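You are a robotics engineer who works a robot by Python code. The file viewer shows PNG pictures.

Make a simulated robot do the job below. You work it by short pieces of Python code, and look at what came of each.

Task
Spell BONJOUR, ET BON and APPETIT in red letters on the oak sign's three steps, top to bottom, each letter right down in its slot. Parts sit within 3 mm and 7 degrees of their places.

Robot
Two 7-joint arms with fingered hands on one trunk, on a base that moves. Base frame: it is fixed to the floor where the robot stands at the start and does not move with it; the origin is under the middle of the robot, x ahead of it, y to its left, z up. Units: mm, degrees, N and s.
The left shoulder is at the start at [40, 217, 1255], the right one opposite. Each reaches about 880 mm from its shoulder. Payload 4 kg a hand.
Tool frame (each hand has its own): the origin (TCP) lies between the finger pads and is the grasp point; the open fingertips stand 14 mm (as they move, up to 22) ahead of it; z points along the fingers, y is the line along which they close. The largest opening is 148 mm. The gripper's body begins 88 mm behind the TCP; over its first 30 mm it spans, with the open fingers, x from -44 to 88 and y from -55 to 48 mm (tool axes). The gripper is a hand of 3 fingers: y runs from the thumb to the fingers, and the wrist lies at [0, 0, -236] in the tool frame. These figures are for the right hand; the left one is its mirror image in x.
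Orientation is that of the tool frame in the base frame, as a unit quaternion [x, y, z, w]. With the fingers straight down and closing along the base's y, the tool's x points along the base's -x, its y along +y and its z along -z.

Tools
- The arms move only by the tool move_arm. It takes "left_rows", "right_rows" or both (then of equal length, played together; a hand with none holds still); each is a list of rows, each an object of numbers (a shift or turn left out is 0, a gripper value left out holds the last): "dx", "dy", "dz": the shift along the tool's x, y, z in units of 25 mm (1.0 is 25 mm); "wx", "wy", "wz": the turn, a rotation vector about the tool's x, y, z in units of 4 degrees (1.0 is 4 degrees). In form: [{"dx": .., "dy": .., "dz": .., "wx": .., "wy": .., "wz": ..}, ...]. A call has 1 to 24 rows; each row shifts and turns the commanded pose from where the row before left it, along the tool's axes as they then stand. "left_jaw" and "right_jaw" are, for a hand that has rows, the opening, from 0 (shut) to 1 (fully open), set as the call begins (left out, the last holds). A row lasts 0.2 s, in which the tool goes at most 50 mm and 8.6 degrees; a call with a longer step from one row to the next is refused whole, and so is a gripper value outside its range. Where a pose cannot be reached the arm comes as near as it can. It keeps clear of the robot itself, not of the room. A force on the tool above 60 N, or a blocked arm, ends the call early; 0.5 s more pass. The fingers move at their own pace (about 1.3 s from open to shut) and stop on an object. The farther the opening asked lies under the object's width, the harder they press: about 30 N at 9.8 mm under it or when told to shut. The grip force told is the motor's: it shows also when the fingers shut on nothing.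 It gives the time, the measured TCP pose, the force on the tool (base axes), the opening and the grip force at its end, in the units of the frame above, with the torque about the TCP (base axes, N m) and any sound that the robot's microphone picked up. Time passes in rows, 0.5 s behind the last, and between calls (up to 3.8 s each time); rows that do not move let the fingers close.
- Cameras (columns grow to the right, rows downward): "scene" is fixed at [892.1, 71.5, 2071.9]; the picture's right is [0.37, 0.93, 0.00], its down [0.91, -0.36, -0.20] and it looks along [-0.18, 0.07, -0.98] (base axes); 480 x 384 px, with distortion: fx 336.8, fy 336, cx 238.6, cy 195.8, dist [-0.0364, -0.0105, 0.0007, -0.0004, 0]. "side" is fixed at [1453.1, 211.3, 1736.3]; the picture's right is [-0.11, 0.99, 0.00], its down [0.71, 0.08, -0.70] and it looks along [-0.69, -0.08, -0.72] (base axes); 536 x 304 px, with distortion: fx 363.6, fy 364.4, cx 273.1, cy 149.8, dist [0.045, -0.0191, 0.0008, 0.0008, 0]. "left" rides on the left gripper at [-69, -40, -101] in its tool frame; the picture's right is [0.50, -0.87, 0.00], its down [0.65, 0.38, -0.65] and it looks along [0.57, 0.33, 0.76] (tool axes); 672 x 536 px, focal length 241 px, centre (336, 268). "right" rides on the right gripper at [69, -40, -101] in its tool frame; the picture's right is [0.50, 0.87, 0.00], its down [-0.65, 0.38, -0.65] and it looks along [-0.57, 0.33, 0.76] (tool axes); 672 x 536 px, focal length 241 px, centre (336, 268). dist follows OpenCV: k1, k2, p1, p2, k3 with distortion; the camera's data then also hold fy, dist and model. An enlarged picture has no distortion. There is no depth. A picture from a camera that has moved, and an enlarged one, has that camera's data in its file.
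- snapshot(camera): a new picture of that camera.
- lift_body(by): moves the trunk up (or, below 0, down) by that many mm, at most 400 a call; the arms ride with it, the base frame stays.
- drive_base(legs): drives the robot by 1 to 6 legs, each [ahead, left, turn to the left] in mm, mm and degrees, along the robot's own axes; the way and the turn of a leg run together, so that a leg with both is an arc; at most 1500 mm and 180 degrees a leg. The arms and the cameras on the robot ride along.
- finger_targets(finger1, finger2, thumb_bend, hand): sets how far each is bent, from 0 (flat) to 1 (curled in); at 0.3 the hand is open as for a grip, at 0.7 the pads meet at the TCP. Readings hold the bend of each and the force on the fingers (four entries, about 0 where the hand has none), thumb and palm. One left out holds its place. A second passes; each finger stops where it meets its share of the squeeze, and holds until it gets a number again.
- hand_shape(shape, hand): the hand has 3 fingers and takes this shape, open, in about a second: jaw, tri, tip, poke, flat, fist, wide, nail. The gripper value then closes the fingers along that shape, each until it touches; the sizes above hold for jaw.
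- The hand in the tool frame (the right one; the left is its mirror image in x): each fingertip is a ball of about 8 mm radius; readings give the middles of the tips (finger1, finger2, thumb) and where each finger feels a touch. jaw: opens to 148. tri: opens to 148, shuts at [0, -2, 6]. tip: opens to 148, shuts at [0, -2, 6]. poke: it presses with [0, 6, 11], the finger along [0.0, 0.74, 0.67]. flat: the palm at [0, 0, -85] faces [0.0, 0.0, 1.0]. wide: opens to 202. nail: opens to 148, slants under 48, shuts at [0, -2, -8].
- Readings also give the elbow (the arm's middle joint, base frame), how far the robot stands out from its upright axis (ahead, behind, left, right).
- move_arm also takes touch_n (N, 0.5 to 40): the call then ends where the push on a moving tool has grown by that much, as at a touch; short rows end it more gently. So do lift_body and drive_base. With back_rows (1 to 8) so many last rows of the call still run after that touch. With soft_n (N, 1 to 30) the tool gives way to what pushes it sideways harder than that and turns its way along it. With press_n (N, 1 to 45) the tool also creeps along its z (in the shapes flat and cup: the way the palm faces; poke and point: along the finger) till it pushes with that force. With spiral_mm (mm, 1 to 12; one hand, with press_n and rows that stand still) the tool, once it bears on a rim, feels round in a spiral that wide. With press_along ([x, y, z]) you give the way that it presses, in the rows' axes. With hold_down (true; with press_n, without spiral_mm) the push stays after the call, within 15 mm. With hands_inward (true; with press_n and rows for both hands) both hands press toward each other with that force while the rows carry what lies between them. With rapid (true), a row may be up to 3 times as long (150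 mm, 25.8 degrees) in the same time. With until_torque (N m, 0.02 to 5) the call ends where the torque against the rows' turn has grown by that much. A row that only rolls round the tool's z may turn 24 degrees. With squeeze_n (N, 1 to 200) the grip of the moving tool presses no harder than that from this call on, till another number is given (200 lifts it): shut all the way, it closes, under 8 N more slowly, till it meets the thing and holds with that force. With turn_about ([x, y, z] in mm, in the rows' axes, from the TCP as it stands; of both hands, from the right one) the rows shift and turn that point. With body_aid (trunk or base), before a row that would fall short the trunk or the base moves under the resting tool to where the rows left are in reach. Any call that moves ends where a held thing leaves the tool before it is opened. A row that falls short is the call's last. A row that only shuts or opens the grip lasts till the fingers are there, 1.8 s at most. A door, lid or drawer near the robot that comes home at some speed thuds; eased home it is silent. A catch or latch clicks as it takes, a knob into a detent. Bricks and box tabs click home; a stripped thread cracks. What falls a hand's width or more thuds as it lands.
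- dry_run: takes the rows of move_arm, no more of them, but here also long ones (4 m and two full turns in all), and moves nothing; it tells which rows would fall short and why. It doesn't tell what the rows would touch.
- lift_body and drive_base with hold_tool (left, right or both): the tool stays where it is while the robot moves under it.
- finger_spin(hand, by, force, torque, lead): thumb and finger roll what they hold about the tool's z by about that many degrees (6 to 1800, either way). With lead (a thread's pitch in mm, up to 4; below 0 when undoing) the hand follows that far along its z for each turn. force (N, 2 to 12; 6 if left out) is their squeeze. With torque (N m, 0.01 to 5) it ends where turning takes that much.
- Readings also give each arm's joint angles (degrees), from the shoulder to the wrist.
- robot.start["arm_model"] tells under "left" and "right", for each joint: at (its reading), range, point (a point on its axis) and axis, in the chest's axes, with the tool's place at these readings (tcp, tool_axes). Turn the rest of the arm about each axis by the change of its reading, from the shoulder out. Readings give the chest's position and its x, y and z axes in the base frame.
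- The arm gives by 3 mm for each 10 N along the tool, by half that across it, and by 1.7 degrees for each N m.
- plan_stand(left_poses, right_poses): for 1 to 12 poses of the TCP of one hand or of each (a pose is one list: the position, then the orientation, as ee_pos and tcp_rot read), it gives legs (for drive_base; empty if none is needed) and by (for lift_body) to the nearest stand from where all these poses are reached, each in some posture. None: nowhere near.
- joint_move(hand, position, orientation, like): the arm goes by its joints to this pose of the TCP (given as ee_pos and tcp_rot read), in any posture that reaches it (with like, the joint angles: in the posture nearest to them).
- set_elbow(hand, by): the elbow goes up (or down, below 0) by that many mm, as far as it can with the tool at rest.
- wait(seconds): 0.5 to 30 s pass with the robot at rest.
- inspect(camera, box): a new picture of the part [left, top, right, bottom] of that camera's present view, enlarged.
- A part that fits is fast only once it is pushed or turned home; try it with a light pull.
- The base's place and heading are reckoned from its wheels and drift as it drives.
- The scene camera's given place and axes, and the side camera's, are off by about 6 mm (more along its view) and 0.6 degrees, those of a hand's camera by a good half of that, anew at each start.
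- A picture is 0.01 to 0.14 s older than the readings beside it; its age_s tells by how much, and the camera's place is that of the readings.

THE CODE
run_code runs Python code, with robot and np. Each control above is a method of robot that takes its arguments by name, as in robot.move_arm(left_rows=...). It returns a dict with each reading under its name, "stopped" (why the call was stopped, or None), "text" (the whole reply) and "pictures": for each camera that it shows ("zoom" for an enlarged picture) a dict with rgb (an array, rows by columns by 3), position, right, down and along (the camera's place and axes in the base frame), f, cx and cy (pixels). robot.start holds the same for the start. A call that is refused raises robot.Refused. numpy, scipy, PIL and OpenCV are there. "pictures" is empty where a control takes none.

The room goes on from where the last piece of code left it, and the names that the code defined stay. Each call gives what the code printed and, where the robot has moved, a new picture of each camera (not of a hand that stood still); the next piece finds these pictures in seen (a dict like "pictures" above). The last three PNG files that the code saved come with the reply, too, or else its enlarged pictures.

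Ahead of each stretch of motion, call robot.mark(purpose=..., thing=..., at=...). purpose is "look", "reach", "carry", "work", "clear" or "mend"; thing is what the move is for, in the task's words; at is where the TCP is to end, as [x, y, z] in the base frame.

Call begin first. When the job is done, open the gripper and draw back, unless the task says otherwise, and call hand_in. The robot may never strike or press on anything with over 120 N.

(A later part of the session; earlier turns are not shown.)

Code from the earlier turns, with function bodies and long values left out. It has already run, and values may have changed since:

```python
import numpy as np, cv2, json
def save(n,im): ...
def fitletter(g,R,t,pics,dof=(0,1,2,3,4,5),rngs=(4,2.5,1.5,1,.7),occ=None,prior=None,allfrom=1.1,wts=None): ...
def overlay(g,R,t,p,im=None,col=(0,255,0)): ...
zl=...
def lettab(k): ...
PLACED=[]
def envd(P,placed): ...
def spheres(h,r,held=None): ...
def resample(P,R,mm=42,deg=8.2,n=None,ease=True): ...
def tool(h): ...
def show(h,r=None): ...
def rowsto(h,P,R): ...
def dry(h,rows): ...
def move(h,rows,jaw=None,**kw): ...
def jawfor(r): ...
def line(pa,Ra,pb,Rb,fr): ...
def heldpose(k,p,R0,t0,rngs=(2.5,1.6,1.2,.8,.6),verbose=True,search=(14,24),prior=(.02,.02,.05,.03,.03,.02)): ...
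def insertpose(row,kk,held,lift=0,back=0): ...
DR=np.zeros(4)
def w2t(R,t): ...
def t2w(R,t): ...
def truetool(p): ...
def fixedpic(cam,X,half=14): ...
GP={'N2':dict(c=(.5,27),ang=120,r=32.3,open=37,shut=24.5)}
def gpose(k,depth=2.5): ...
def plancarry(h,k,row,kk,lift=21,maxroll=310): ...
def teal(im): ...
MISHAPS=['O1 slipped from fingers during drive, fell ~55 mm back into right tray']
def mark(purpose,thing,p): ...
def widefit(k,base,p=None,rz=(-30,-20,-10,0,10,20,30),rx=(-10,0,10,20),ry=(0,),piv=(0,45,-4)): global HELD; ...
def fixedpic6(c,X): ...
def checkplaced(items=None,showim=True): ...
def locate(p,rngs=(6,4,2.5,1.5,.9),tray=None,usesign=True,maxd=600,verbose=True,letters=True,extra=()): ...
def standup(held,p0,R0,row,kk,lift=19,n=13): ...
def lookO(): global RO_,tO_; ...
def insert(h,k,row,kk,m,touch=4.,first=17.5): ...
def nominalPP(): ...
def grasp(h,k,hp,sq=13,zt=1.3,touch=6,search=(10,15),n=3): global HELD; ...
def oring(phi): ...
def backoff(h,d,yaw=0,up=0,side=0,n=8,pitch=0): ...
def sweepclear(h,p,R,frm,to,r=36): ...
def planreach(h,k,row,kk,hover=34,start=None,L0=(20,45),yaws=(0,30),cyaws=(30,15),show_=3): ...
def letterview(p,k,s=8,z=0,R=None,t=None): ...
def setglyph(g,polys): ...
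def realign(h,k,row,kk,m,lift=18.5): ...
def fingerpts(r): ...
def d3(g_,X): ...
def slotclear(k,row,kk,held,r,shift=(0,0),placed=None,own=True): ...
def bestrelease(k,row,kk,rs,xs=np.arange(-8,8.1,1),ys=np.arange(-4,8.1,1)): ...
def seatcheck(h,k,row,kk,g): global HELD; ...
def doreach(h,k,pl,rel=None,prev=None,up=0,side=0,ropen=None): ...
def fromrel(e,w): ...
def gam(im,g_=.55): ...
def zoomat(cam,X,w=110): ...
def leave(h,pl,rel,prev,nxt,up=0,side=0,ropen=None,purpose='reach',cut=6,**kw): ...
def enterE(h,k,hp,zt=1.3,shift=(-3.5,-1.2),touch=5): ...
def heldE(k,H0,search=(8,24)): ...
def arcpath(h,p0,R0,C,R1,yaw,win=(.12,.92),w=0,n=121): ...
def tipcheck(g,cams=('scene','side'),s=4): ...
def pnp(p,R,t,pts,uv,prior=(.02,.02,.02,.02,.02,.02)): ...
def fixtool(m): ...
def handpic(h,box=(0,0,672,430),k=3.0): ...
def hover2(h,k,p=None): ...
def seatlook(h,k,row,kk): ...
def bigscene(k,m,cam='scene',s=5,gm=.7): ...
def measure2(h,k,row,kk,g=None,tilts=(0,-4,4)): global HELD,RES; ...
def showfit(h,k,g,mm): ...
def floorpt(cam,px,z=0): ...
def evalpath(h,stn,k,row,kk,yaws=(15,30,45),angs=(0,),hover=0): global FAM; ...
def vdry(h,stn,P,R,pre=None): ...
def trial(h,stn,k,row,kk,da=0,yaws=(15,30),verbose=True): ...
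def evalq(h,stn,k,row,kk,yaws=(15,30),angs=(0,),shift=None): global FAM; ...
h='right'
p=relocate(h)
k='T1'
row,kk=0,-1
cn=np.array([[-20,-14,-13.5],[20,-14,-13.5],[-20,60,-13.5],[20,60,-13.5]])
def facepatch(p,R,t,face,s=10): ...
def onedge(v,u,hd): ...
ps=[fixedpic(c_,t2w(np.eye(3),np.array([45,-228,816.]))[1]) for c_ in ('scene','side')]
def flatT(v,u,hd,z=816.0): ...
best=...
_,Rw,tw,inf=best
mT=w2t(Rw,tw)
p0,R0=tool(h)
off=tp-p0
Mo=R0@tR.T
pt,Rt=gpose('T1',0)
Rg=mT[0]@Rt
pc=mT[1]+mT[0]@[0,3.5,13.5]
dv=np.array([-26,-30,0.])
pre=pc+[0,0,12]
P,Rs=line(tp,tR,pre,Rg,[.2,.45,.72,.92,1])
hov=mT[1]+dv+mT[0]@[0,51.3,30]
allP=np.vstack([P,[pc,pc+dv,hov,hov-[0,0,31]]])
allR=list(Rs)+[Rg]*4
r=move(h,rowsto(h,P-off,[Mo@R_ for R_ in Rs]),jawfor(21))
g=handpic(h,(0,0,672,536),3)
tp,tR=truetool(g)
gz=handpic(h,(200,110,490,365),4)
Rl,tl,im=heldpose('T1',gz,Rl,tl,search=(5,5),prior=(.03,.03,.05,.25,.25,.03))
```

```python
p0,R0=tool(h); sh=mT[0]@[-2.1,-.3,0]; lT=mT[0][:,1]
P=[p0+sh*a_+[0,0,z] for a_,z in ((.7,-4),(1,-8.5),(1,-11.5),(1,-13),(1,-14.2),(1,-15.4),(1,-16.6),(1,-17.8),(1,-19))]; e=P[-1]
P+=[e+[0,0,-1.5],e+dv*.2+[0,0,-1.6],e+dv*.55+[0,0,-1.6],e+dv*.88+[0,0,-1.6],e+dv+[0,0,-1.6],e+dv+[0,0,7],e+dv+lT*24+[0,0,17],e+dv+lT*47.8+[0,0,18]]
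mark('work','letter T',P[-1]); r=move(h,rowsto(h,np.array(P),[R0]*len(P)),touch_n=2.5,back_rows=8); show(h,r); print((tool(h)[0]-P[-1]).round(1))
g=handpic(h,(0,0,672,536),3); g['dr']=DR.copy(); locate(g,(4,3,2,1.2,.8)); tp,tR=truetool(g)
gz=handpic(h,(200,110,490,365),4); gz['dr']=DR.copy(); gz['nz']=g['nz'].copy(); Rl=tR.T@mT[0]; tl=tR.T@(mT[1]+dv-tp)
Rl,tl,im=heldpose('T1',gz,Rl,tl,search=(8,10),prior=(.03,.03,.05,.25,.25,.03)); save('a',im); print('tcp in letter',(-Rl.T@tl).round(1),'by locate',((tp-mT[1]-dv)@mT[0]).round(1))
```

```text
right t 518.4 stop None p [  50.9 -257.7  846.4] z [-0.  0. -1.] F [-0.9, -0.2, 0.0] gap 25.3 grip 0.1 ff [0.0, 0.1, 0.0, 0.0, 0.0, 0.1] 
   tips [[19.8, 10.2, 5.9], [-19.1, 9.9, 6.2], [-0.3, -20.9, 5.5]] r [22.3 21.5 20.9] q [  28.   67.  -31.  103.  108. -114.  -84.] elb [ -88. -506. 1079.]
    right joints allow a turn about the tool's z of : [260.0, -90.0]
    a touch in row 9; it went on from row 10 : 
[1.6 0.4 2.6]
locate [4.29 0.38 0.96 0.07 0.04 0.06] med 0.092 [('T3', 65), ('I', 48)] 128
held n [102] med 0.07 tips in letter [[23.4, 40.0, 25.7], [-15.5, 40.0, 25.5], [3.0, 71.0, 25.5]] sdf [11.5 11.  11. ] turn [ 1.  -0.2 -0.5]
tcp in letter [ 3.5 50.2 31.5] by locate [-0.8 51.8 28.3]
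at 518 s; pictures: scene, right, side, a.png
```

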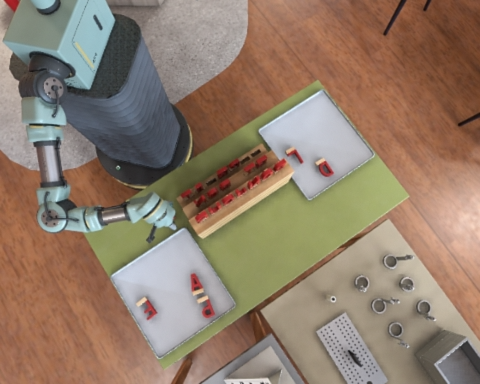

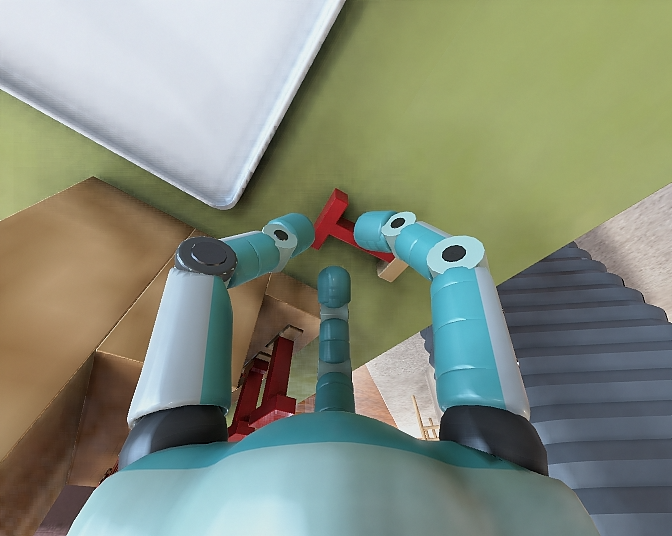

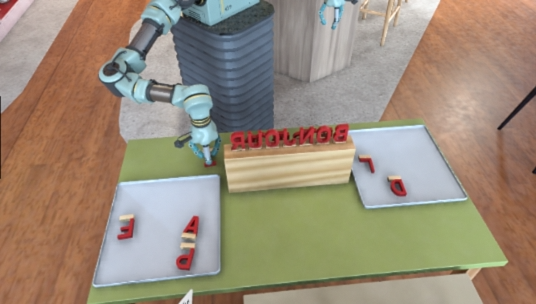

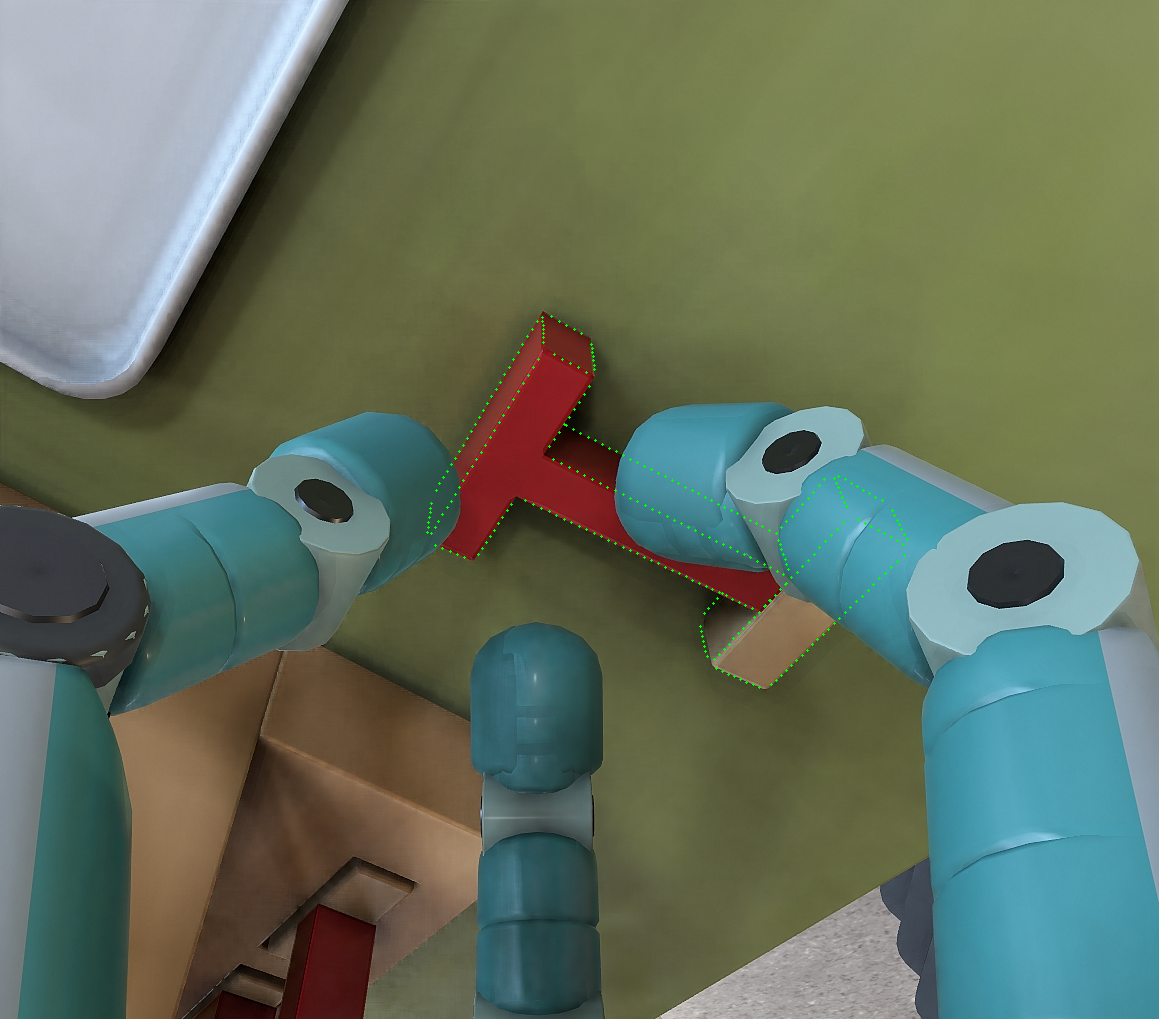

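```python
p0,R0=tool(h); tcl=-Rl.T@tl; RL=R0@Rl; sh=RL@[0-tcl[0],50.9-tcl[1],0]; sh[2]=0; H=tcl[2]-.5
P=[p0+sh*a_+[0,0,-H+z] for a_,z in ((.6,26),(1,20),(1,15.5),(1,11),(1,7),(1,4),(1,2.4),(1,1.2),(1,0),(1,-1),(1,-2),(1,-3),(1,-4))]
mark('reach','letter T',P[-5]); r=move(h,rowsto(h,np.array(P),[R0]*len(P)),touch_n=3); show(h,r); print((tool(h)[0]-P[-5]).round(1))
gz=handpic(h,(200,110,490,365),4); gz['dr']=DR.copy(); pt,Rt=gpose('T1',.5)
Rl,tl,im=heldpose('T1',gz,Rt.T,-Rt.T@pt,search=(5,5),prior=(.03,.03,.1,.25,.25,.03)); save('a',im); print('tcp in letter',(-Rl.T@tl).round(1))
```

```text
right t 521.6 stop stopped in row 13 (right hand): the force on the tool changed by as much as was asked; the commanded pose now lies on the row's line, as far along as the tool got p [  50.1 -254.1  815.3] z [-0.  0. -1.] F [0.8, 0.3, 1.8] gap 25.2 grip 0.2 ff [0.1, 0.5, 0.1, 0.0, 0.4, 0.1] 
   tips [[19.8, 10.2, 5.9], [-18.0, 10.3, 5.9], [-0.3, -20.9, 5.5]] r [22.3 20.7 20.9] q [  25.   65.  -31.  100.  103. -110.  -87.] elb [ -93. -496. 1062.]
    right_touch : [None, [-16.2, 11.0, 14.9], [1.0, -23.6, 14.6]]
    right joints allow a turn about the tool's z of : [260.0, -90.0]
    stopped in row 13 (right hand) : the force on the tool changed by as much as was asked; the commanded pose now lies on the row's line, as far along as the tool got
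[-1.   0.1 -0.1]
held n [174] med 0.06 tips in letter [[19.5, 39.5, -5.6], [-18.3, 39.1, -5.6], [-0.8, 70.5, -5.5]] sdf [11.5 11.9 10.5] turn [ 0.6  0.  -0.5]
tcp in letter [-0.4 49.6  0.2]
at 522 s; pictures: scene, right, side, a.png
```

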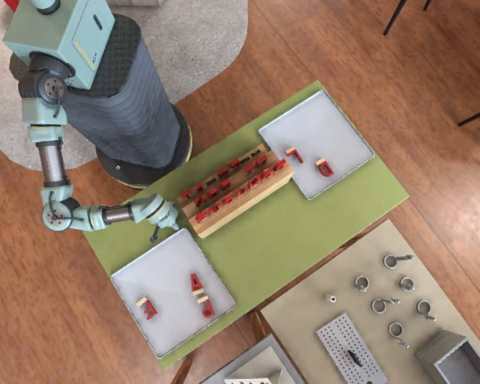

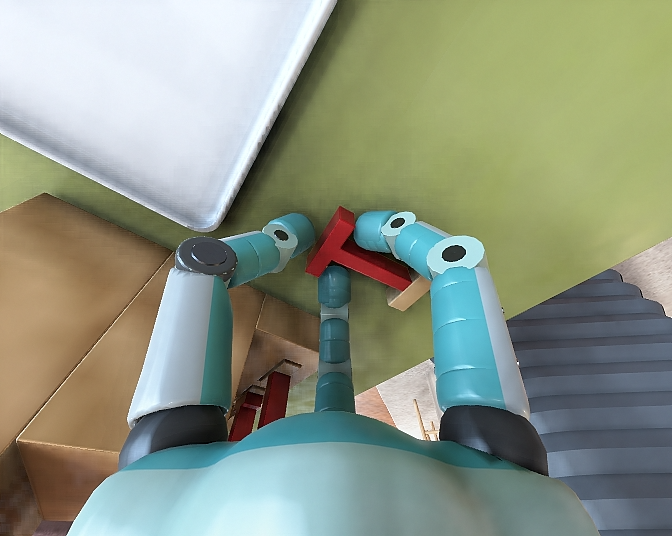

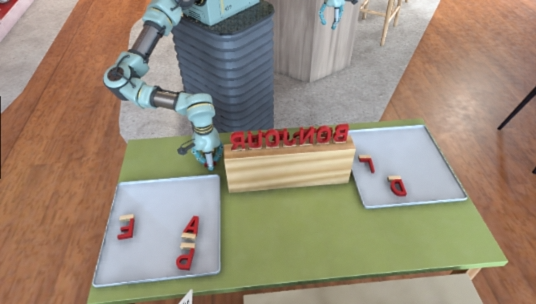

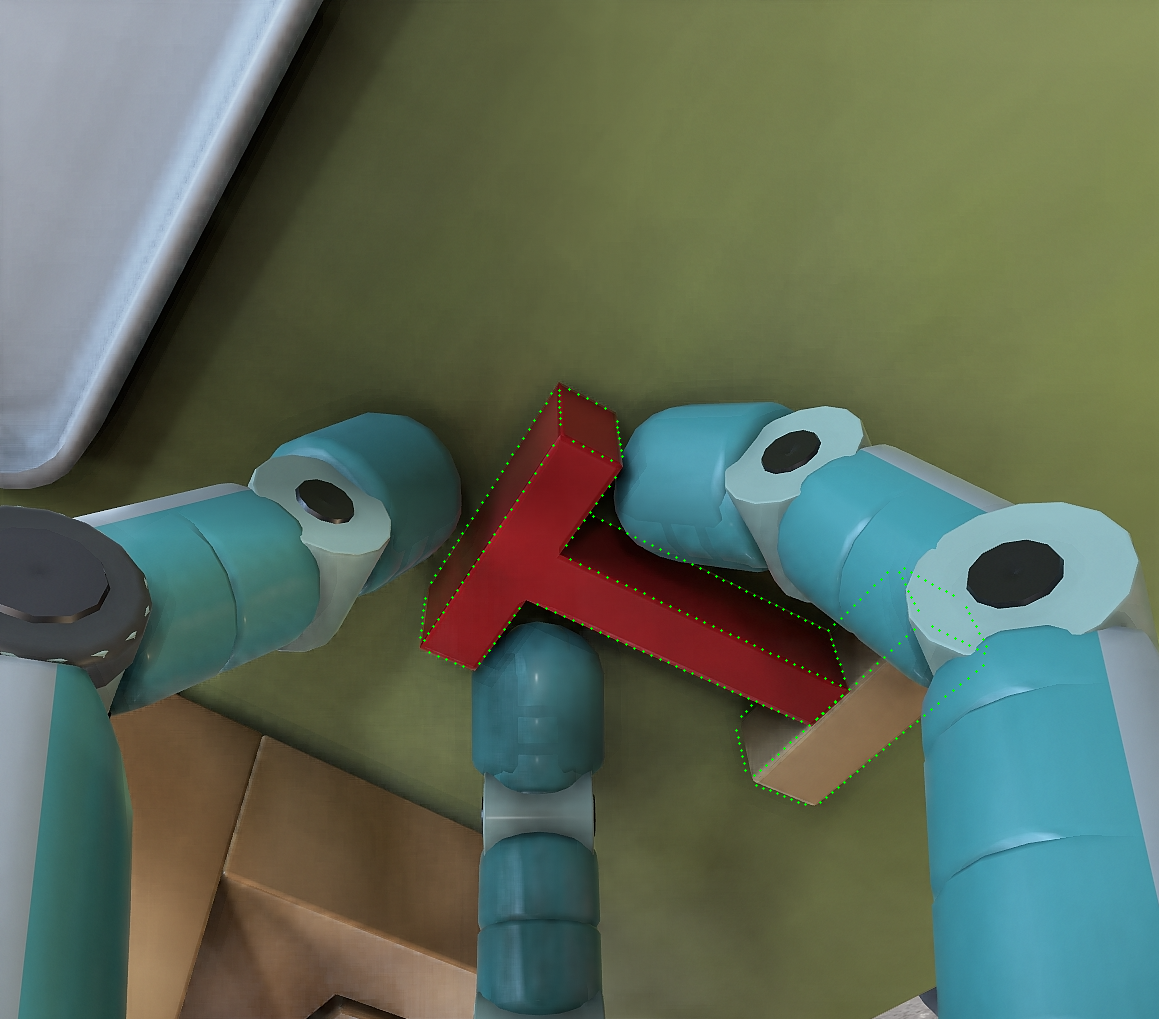

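```python
p1,R1=tool(h); sh=(R1@Rl)@[0,1.,0]; mark('work','letter T',p1)
r=move(h,rowsto(h,np.array([p1+sh*.5+[0,0,-.1],p1+sh+[0,0,-.5],p1+sh+[0,0,-.8]]),[R1]*3),jaw=max(0,jawfor(10)),squeeze_n=9); show(h,r)
def heldnow(k,H0,search=(3,3)):
    gz=handpic(h,(200,110,490,365),4); gz['dr']=DR.copy(); Rl,tl,im=heldpose(k,gz,*H0,search=search,prior=(.03,.03,.1,.15,.15,.03)); print('tcp in letter',(-Rl.T@tl).round(1)); return (Rl,tl),im
pt,Rt=gpose('T1',-.5); HELD,im=heldnow('T1',(Rt.T,-Rt.T@pt)); save('a',im)
```

```text
right t 522.9 stop None p [  51.5 -254.1  813.7] z [ 0.  0. -1.] F [-0.1, 0.6, 2.7] gap 14.3 grip 8.3 ff [7.5, 7.4, 0.0, 0.0, 10.4, 0.0] 
   tips [[11.9, 7.3, 4.7], [-9.1, 5.8, 4.7], [0.2, -13.6, 5.0]] r [14.  10.8 13.6] q [  25.   64.  -31.  100.  102. -110.  -87.] elb [ -92. -499. 1059.]
    right_touch : [[7.8, 4.6, 5.4], [-7.0, 3.4, 4.9], [-0.4, -10.4, 6.9]]
    right joints allow a turn about the tool's z of : [260.0, -90.0]
held n [110] med 0.05 tips in letter [[12.2, 42.7, -6.1], [-8.8, 44.0, -5.7], [0.2, 63.5, -6.0]] sdf [7.7 4.3 3.5] turn [-0.6 -1.2 -0.7]
tcp in letter [ 0.3 49.9 -1.1]
at 523 s; pictures: scene, right, side, a.png
```

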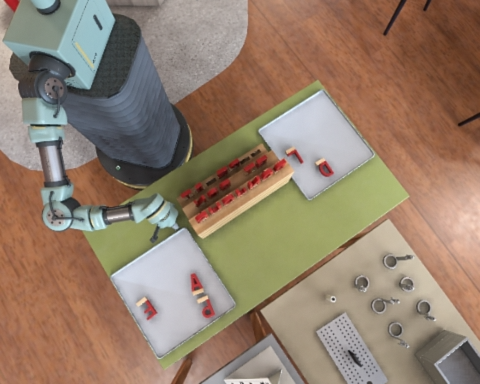

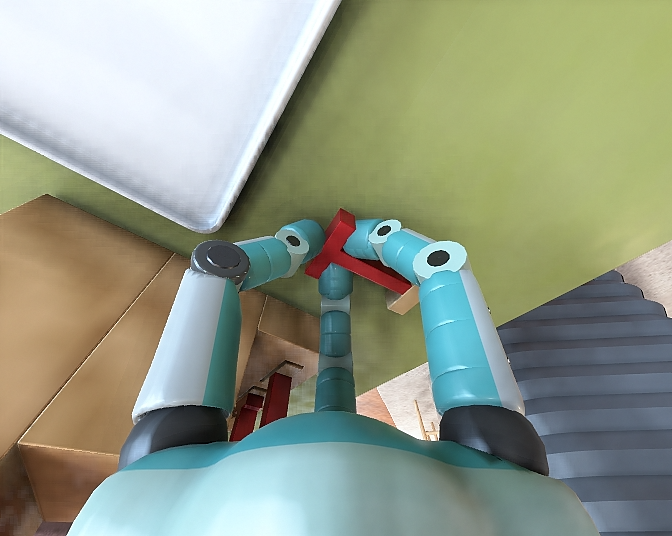

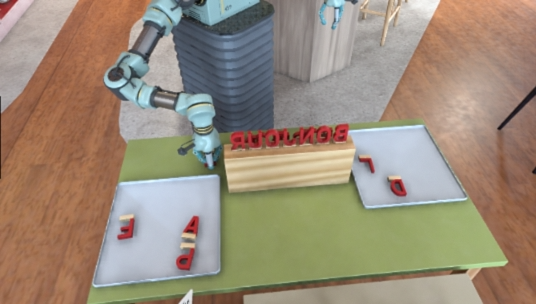

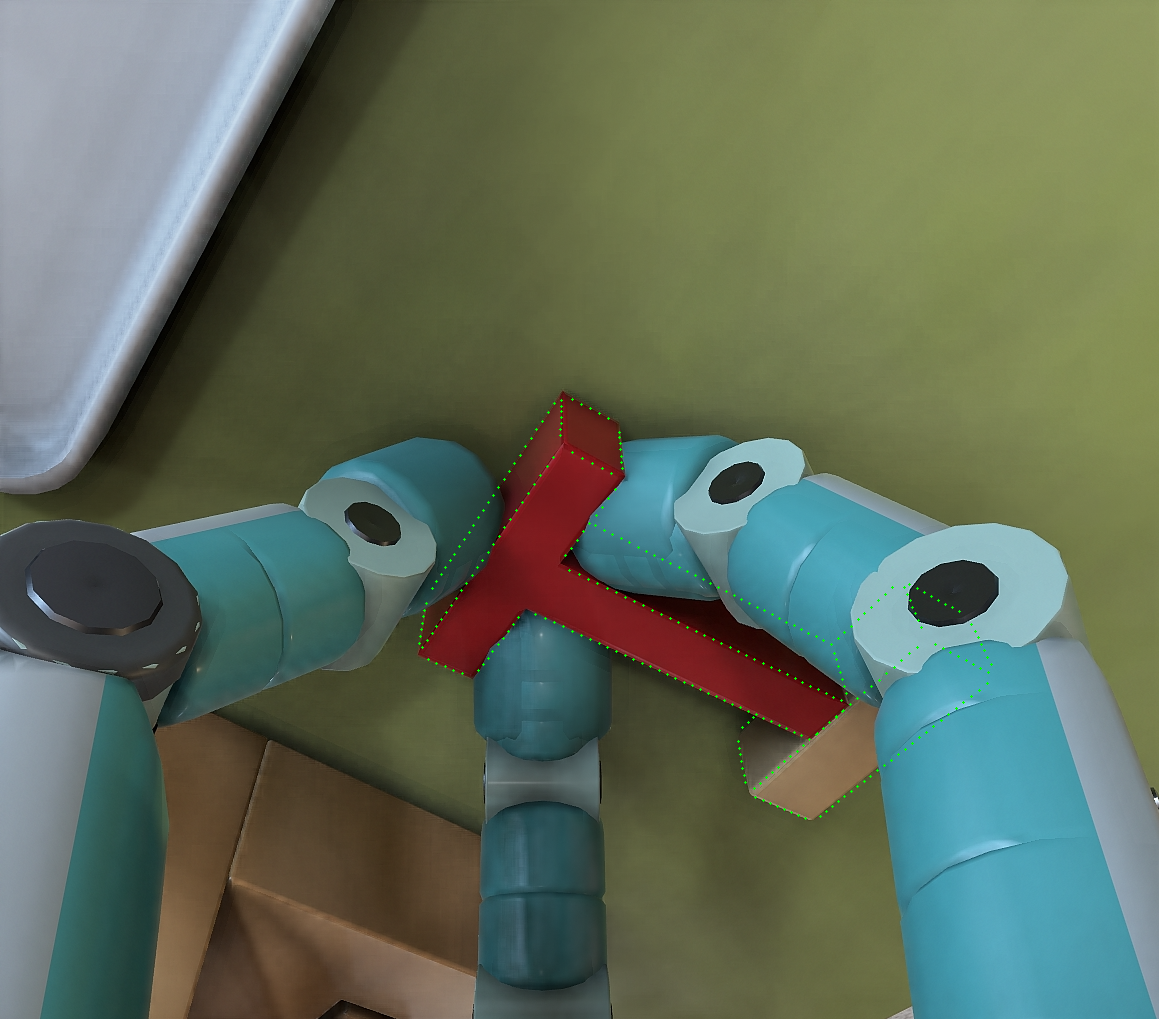

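```python
p1,R1=tool(h); mark('carry','letter T',insertpose(row,kk,HELD,lift=2)[0])
r=move(h,rowsto(h,np.array([p1+[0,0,z] for z in (3,9,16,22)]),[R1]*4)); show(h,r); H1,im=heldnow('T1',HELD); save('a',im)
```

```text
right t 524.3 stop None p [  52.1 -252.9  836. ] z [ 0.  0. -1.] F [-0.1, -0.2, -1.2] gap 14.3 grip 9.5 ff [7.6, 7.3, 0.0, 0.0, 8.9, 0.0] 
   tips [[11.9, 7.3, 4.7], [-9.1, 5.8, 4.7], [0.2, -13.6, 5.0]] r [14.  10.8 13.6] q [  28.   66.  -32.  102.  106. -112.  -84.] elb [ -89. -502. 1074.]
    right_touch : [[7.9, 4.1, 5.3], [-7.0, 3.9, 5.3], [-0.4, -9.7, 4.8]]
    right joints allow a turn about the tool's z of : [260.0, -90.0]
held n [111] med 0.08 tips in letter [[12.2, 42.6, -6.2], [-8.8, 43.8, -5.8], [0.2, 63.4, -6.1]] sdf [7.7 4.3 3.4] turn [0.1 0.1 0. ]
tcp in letter [ 0.3 49.7 -1.2]
at 524 s; pictures: scene, right, side, a.png
```

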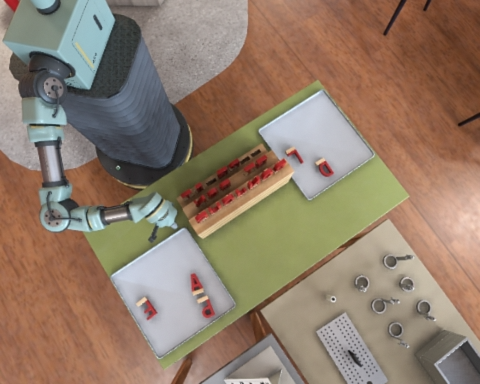

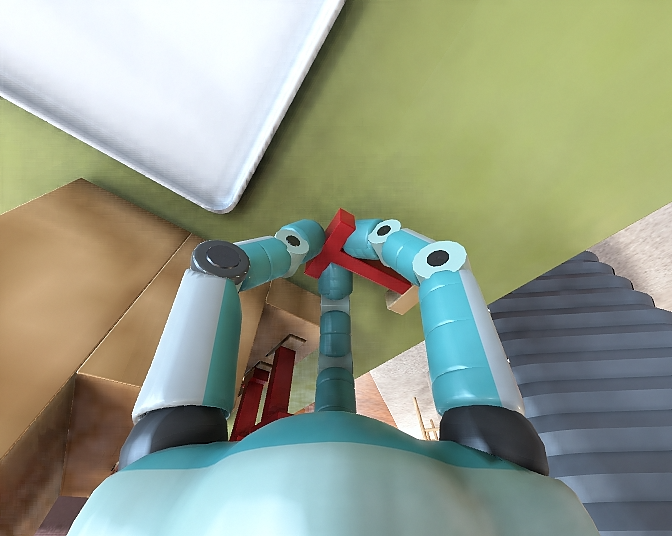

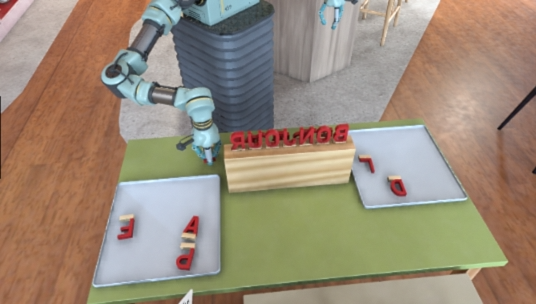

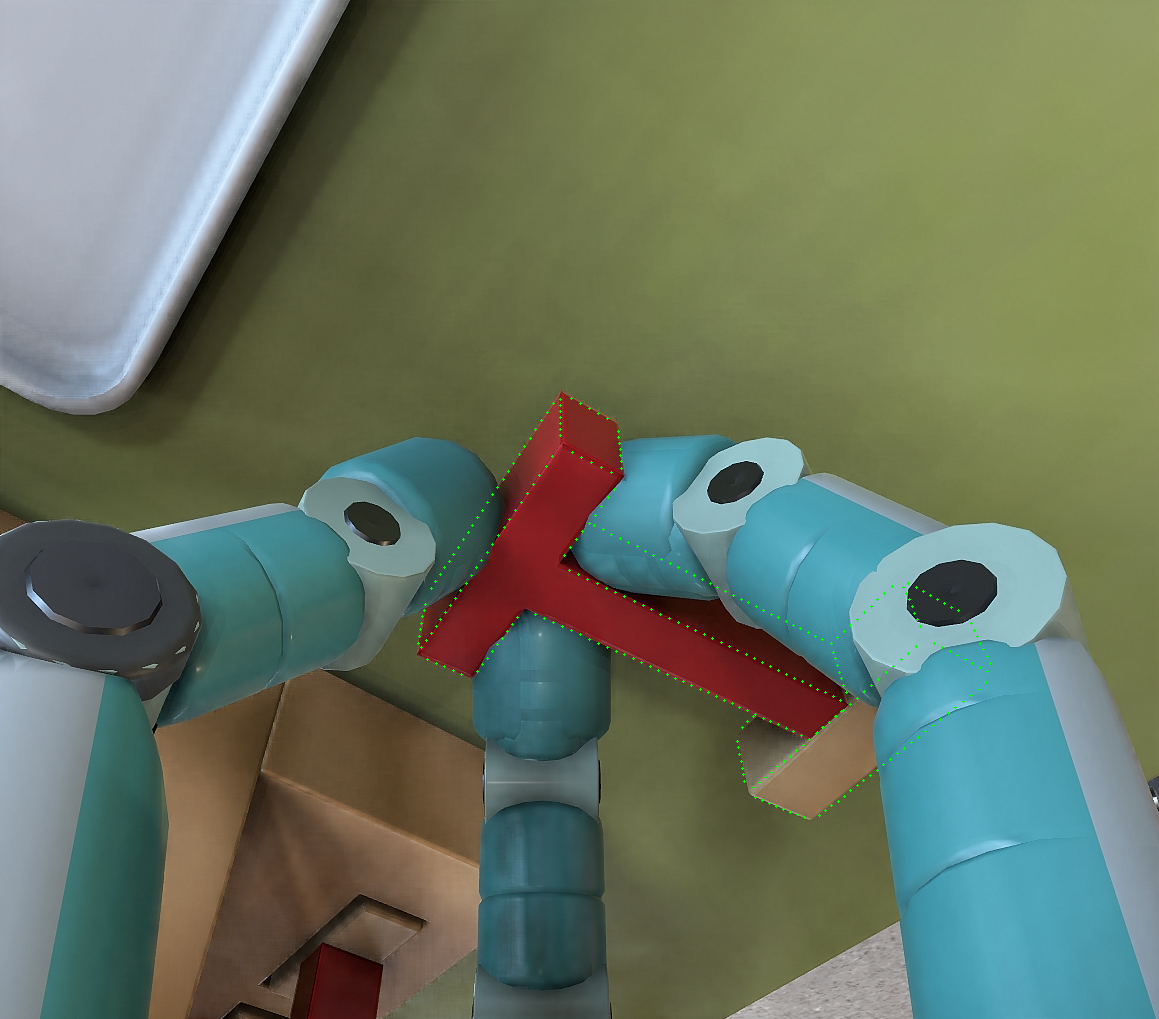

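```python
HELD=H1
pl=plancarry(h,k,row,kk,lift=24); Pr,Rr=resample(pl['P'],pl['R']); Rl,tl=HELD
for P_,R_ in zip(Pr,Rr):
    X=P_+(cn@Rl.T+tl)@R_.T; print(P_.round(),'centre',X.mean(0).round(),'env',envd(X,PLACED).min().round(),R_[:,2].round(2))
```

```text
carry roll 5 len 365 m 19 jump 16 viol 2 [  27.   29.  -65.  107.   -4. -134.  -44.] dry: None
[  52. -253.  850.] centre [  25. -256.  838.] env 35.0 [ 0.  0. -1.]
[  48. -250.  878.] centre [  22. -253.  865.] env 33.0 [ 0.02  0.   -1.  ]
[  32. -234.  909.] centre [   8. -240.  894.] env 27.0 [ 0.11  0.02 -0.99]
[  18. -211.  929.] centre [  -4. -219.  912.] env 32.0 [ 0.21  0.05 -0.98]
[  10. -179.  942.] centre [ -10. -188.  922.] env 42.0 [ 0.3   0.11 -0.95]
[   7. -139.  948.] centre [ -10. -149.  926.] env 45.0 [ 0.37  0.17 -0.91]
[  7. -99. 948.] centre [  -7. -108.  924.] env 41.0 [ 0.44  0.24 -0.86]
[  8. -62. 944.] centre [ -3. -69. 918.] env 32.0 [ 0.53  0.31 -0.79]
[  7. -41. 939.] centre [ -1. -46. 912.] env 28.0 [ 0.62  0.34 -0.7 ]
[  4. -33. 934.] centre [ -2. -36. 906.] env 32.0 [ 0.72  0.35 -0.61]
[  0. -31. 930.] centre [ -3. -33. 901.] env 35.0 [ 0.8   0.32 -0.51]
[ -4. -33. 927.] centre [ -4. -33. 897.] env 36.0 [ 0.87  0.28 -0.41]
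[ -9. -36. 923.] centre [ -5. -36. 894.] env 31.0 [ 0.93  0.22 -0.3 ]
[-12. -41. 919.] centre [ -5. -40. 891.] env 26.0 [ 0.97  0.15 -0.19]
[-13. -47. 915.] centre [ -3. -46. 887.] env 20.0 [ 0.99  0.08 -0.08]
[  2. -51. 908.] centre [ 14. -51. 881.] env 10.0 [1.   0.02 0.  ]
[ 15. -51. 904.] centre [ 28. -51. 878.] env 10.0 [1.   0.02 0.01]
at 524 s; pictures: scene, side
```

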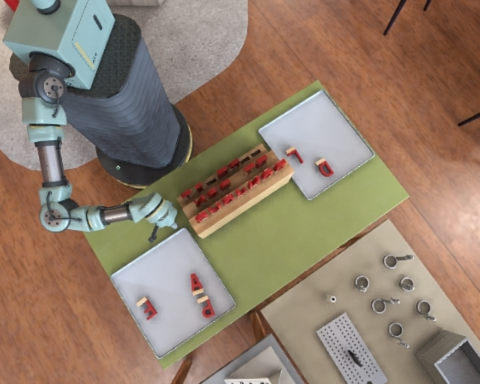

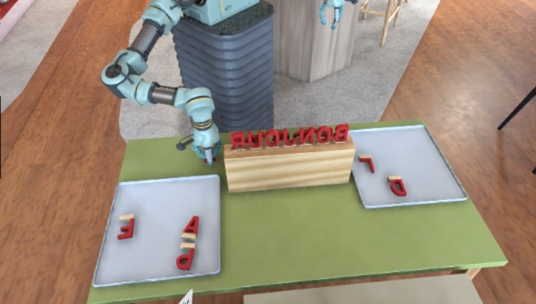

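```python
Pr,Rr=resample(pl['P'],pl['R'],mm=24,deg=7,n=24); mark('carry','letter T',insertpose(row,kk,HELD,lift=2)[0])
r=move(h,rowsto(h,Pr,Rr)); show(h,r)
if not r['stopped']: g,m=measure2(h,k,row,kk)
```

```text
right t 529.9 stop None p [ 13.5 -52.3 903.5] z [1.   0.02 0.01] F [1.2, -0.4, 0.5] gap 14.3 grip 9.2 ff [7.9, 7.5, 0.1, 0.1, 9.6, 0.1] 
   tips [[12.0, 5.9, 5.3], [-11.2, 6.0, 5.2], [-0.2, -14.9, 6.9]] r [13.4 12.7 14.9] q [  26.   29.  -62.  108.   -7. -132.  -46.] elb [-163. -333.  911.]
    right_touch : [[8.2, 2.6, 4.2], [-6.2, 3.6, 4.9], [-0.1, -9.0, 4.2]]
    right joints allow a turn about the tool's z of : [210.0, -160.0]
locate [ 3.46 -0.85 -2.79  0.03 -0.12 -0.01] med 0.127 [('L', 38), ('N2', 121), ('J', 74), ('U', 117), ('O1', 122), ('B1', 58), ('N1', 221), ('T2', 29), ('O2', 131), ('E1', 77), ('T3', 43), ('I', 107), ('E2', 103), ('P2', 42)] 414
as held [array([-3.3, -4.8, 20.9]), array([-0.3, -0.1,  0.1])]
  fit [array([-3.3, -3.8, 21.3]), array([0.2, 0.6, 0.6])] [97, 81, 25] 0.14
  fit [array([-3.5, -4. , 21.3]), array([0.1, 0.8, 0.5])] [99, 83, 20] 0.16
  fit [array([-3.4, -4. , 21.3]), array([0.1, 0.7, 0.4])] [99, 83, 26] 0.15
best  [array([-3.3, -3.8, 21.3]), array([0.2, 0.6, 0.6])]
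at 530 s; pictures: scene, right, side, a.png, b.png
```

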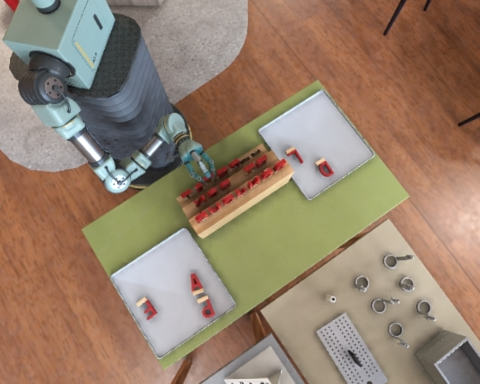

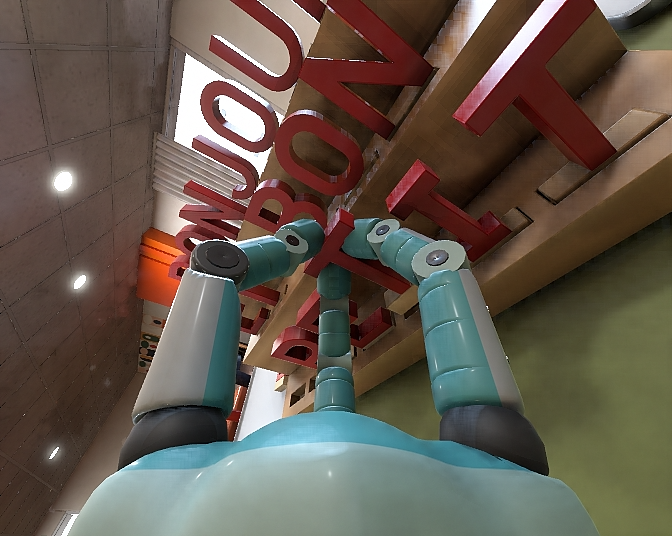

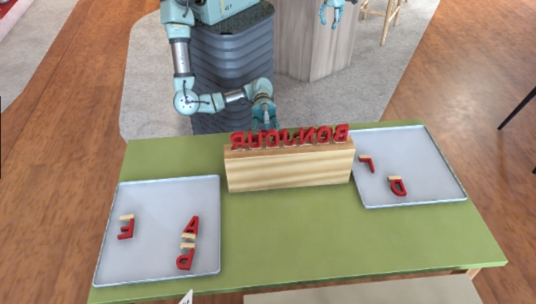

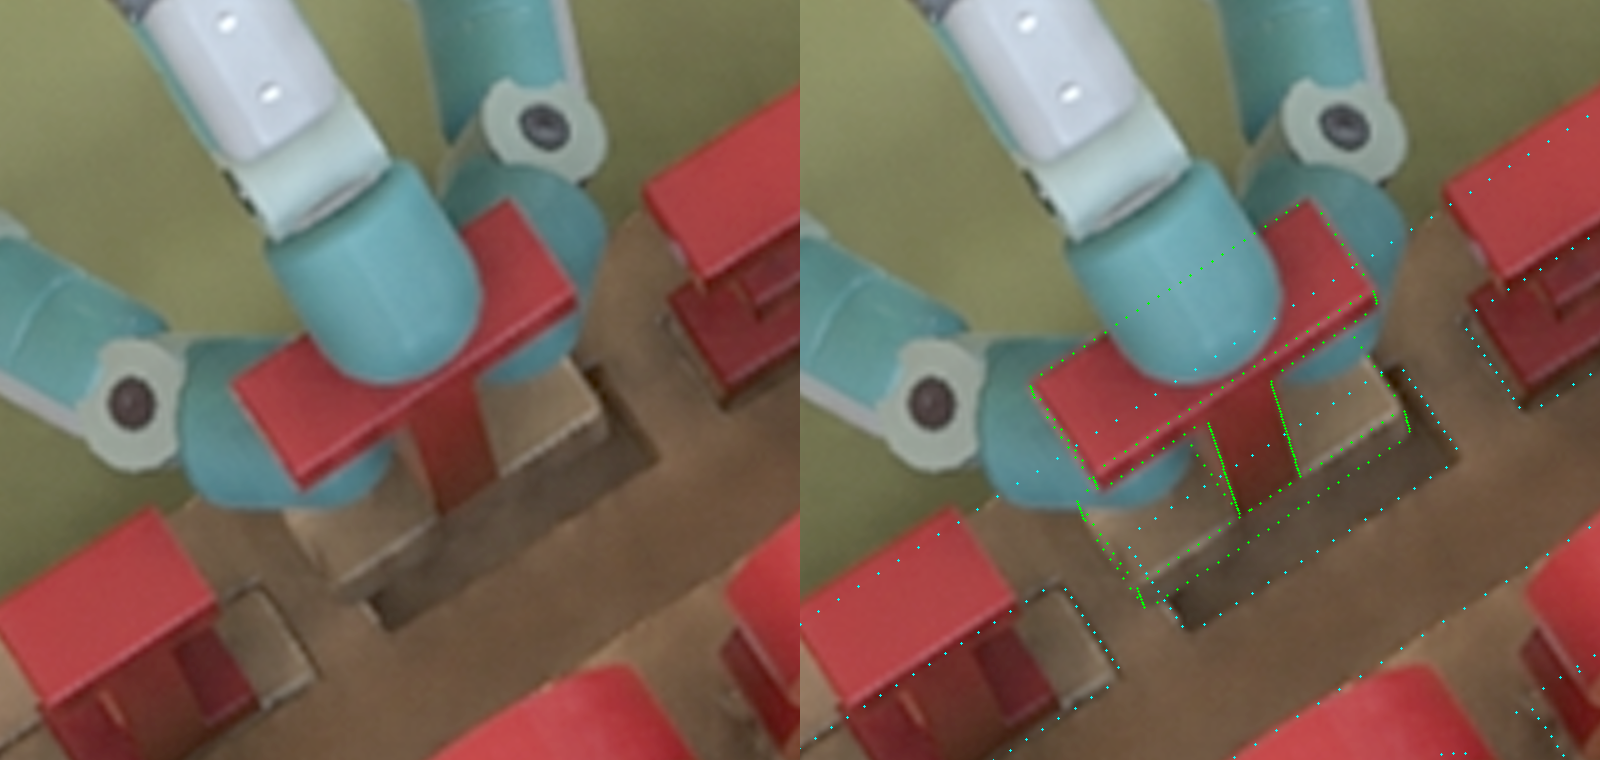

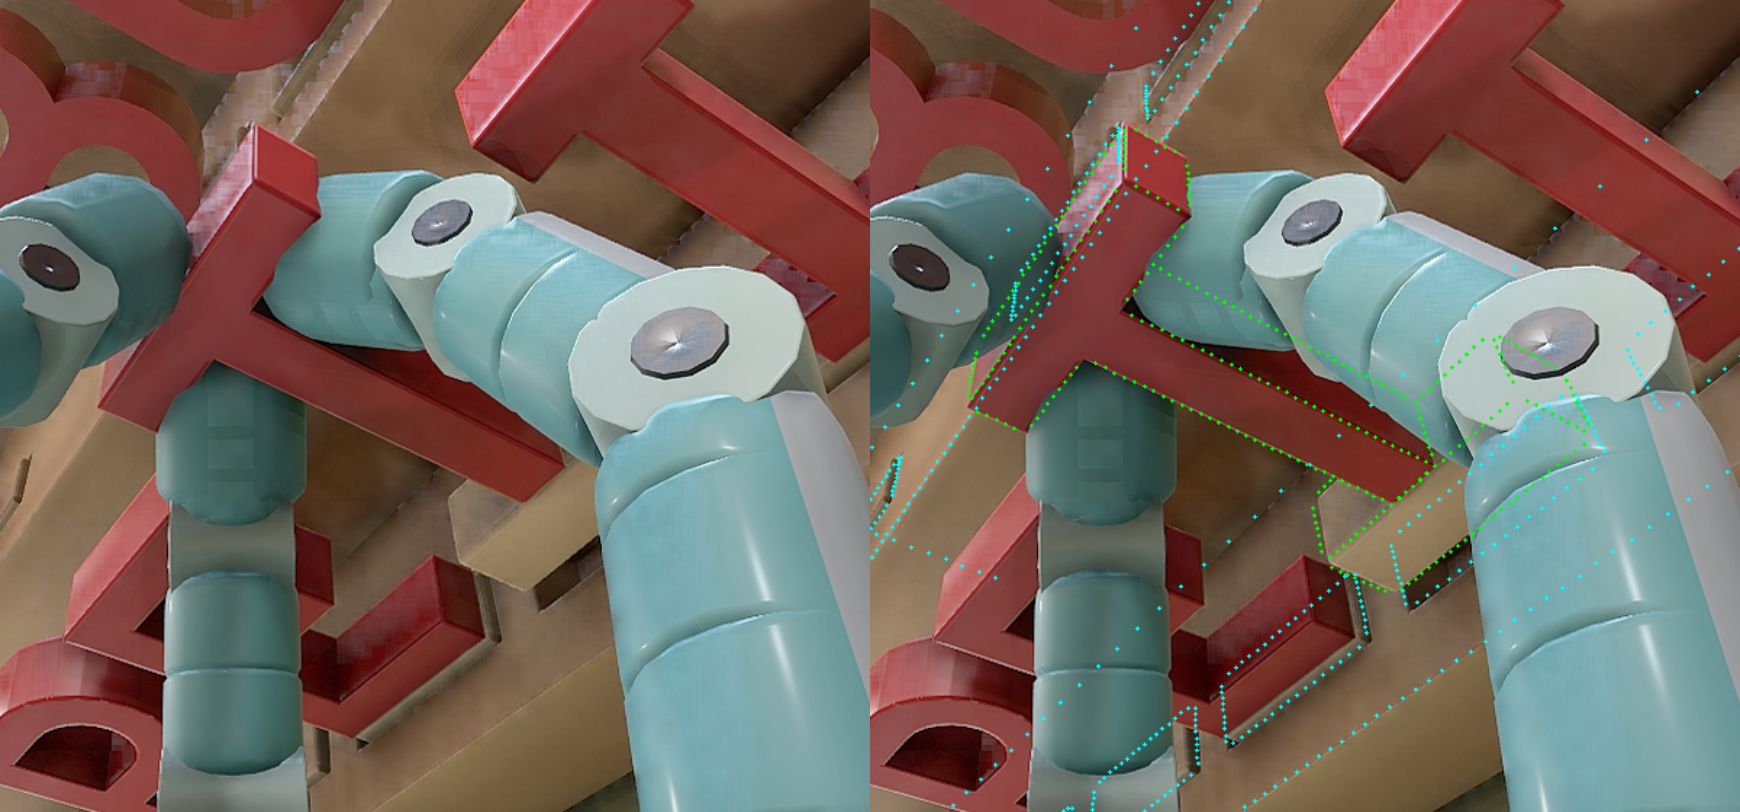

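```python
PURP=None; r=insert(h,k,row,kk,m); g,m=seatlook(h,k,row,kk)
```

```text
right t 533.5 stop None p [ 16.5 -47.7 881.8] z [1.   0.01 0.02] F [0.7, -1.3, 2.5] gap 14.9 grip 9.5 ff [7.4, 6.4, 0.0, 0.0, 11.1, 0.0] 
   tips [[12.5, 5.3, 5.0], [-11.9, 5.6, 5.1], [-0.1, -14.5, 4.7]] r [13.6 13.2 14.5] q [  25.   28.  -63.  102.  -10. -130.  -44.] elb [-168. -323.  910.]
    right_touch : [[7.9, 3.4, 5.0], [-7.8, 1.9, 5.5], [-0.6, -9.5, 4.5]]
    right joints allow a turn about the tool's z of : [210.0, -170.0]
left to seat [ 0.4  0.5 -2.3]
locate [ 3.63  0.32 -3.72 -0.01 -0.04 -0.05] med 0.122 [('L', 22), ('B2', 24), ('N2', 106), ('J', 61), ('O3', 33), ('U', 78), ('O1', 110), ('B1', 73), ('N1', 212), ('T2', 18), ('O2', 122), ('T3', 23), ('I', 123), ('E2', 105), ('P2', 52)] 385
seat [-0.1 -0.   2.1] [-0.4  0.   0.1] [67, 42, 4] 0.11 tcp in letter [ 0.5 48.5 -0.6]
at 533 s; pictures: scene, right, side, a.png, b.png
```

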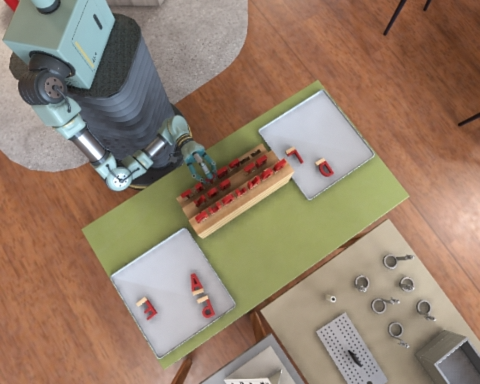

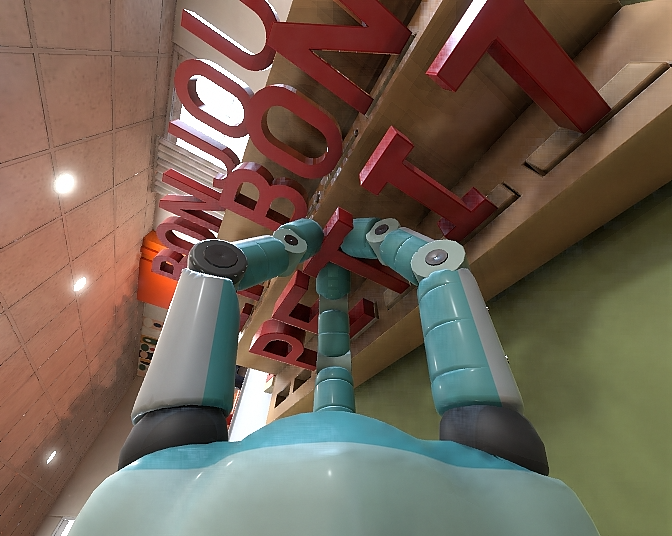

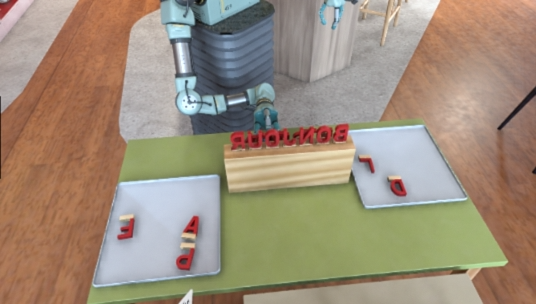

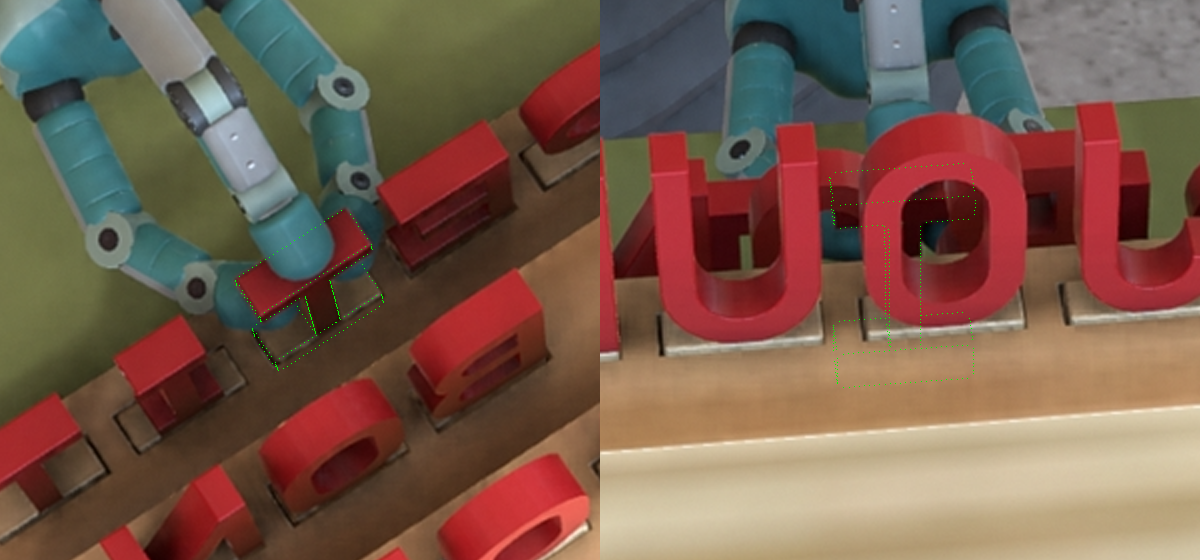

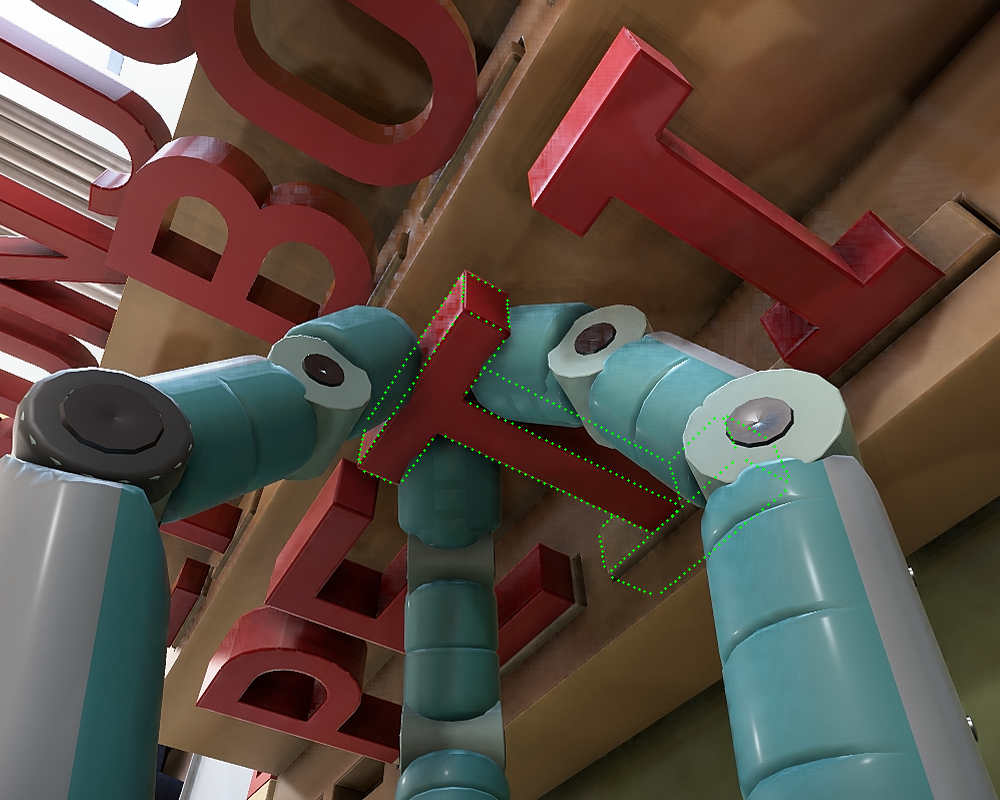

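```python
MISHAPS[-1]+='; tipped flat, slid into the open, re-gripped and seated'
bestrelease(k,row,kk,(19,20.5))
print(GP['P1'],GP['A']); 
for k_ in ('P1','A'): Ra,ta=lettab(k_); print(k_,ta.round(1),np.degrees(np.arctan2(Ra[1,1],Ra[0,1])).round(1))
c=t2w(np.eye(3),np.array([410,-320,815.]))[1]; ps=[fixedpic(c_,c) for c_ in ('scene','side')]
save('a',np.hstack([letterview(p_,'P1') for p_ in ps]+[letterview(p,'P1')])); save('b',np.hstack([cv2.resize(p_['rgb'],(800,800)) for p_ in ps]))
```

```text
19 (np.float64(0.0), np.float64(2.0)) {'own': [1.4, 1.7, 1.3], 'I': [9.2, 47.5, 31.6], 'E2': [41.4, 3.0, 25.1], 'step': [21.4, 20.9, 63.3]}
20.5 (np.float64(0.0), np.float64(2.0)) {'own': [2.1, 2.5, 2.8], 'I': [8.3, 49.0, 32.0], 'E2': [42.8, 2.3, 25.6], 'step': [21.0, 20.5, 64.8]}
{'c': (-0.7, 40.6), 'ang': 18, 'r': 26, 'open': 30.5, 'shut': 20} {'c': (0, 51.5), 'ang': 240, 'r': 19, 'open': 25, 'shut': 15}
P1 [ 368.8 -314.1  816.8] -10.5
A [ 324.1 -310.2  816.8] 164.4
at 533 s; pictures: a.png, b.png
```

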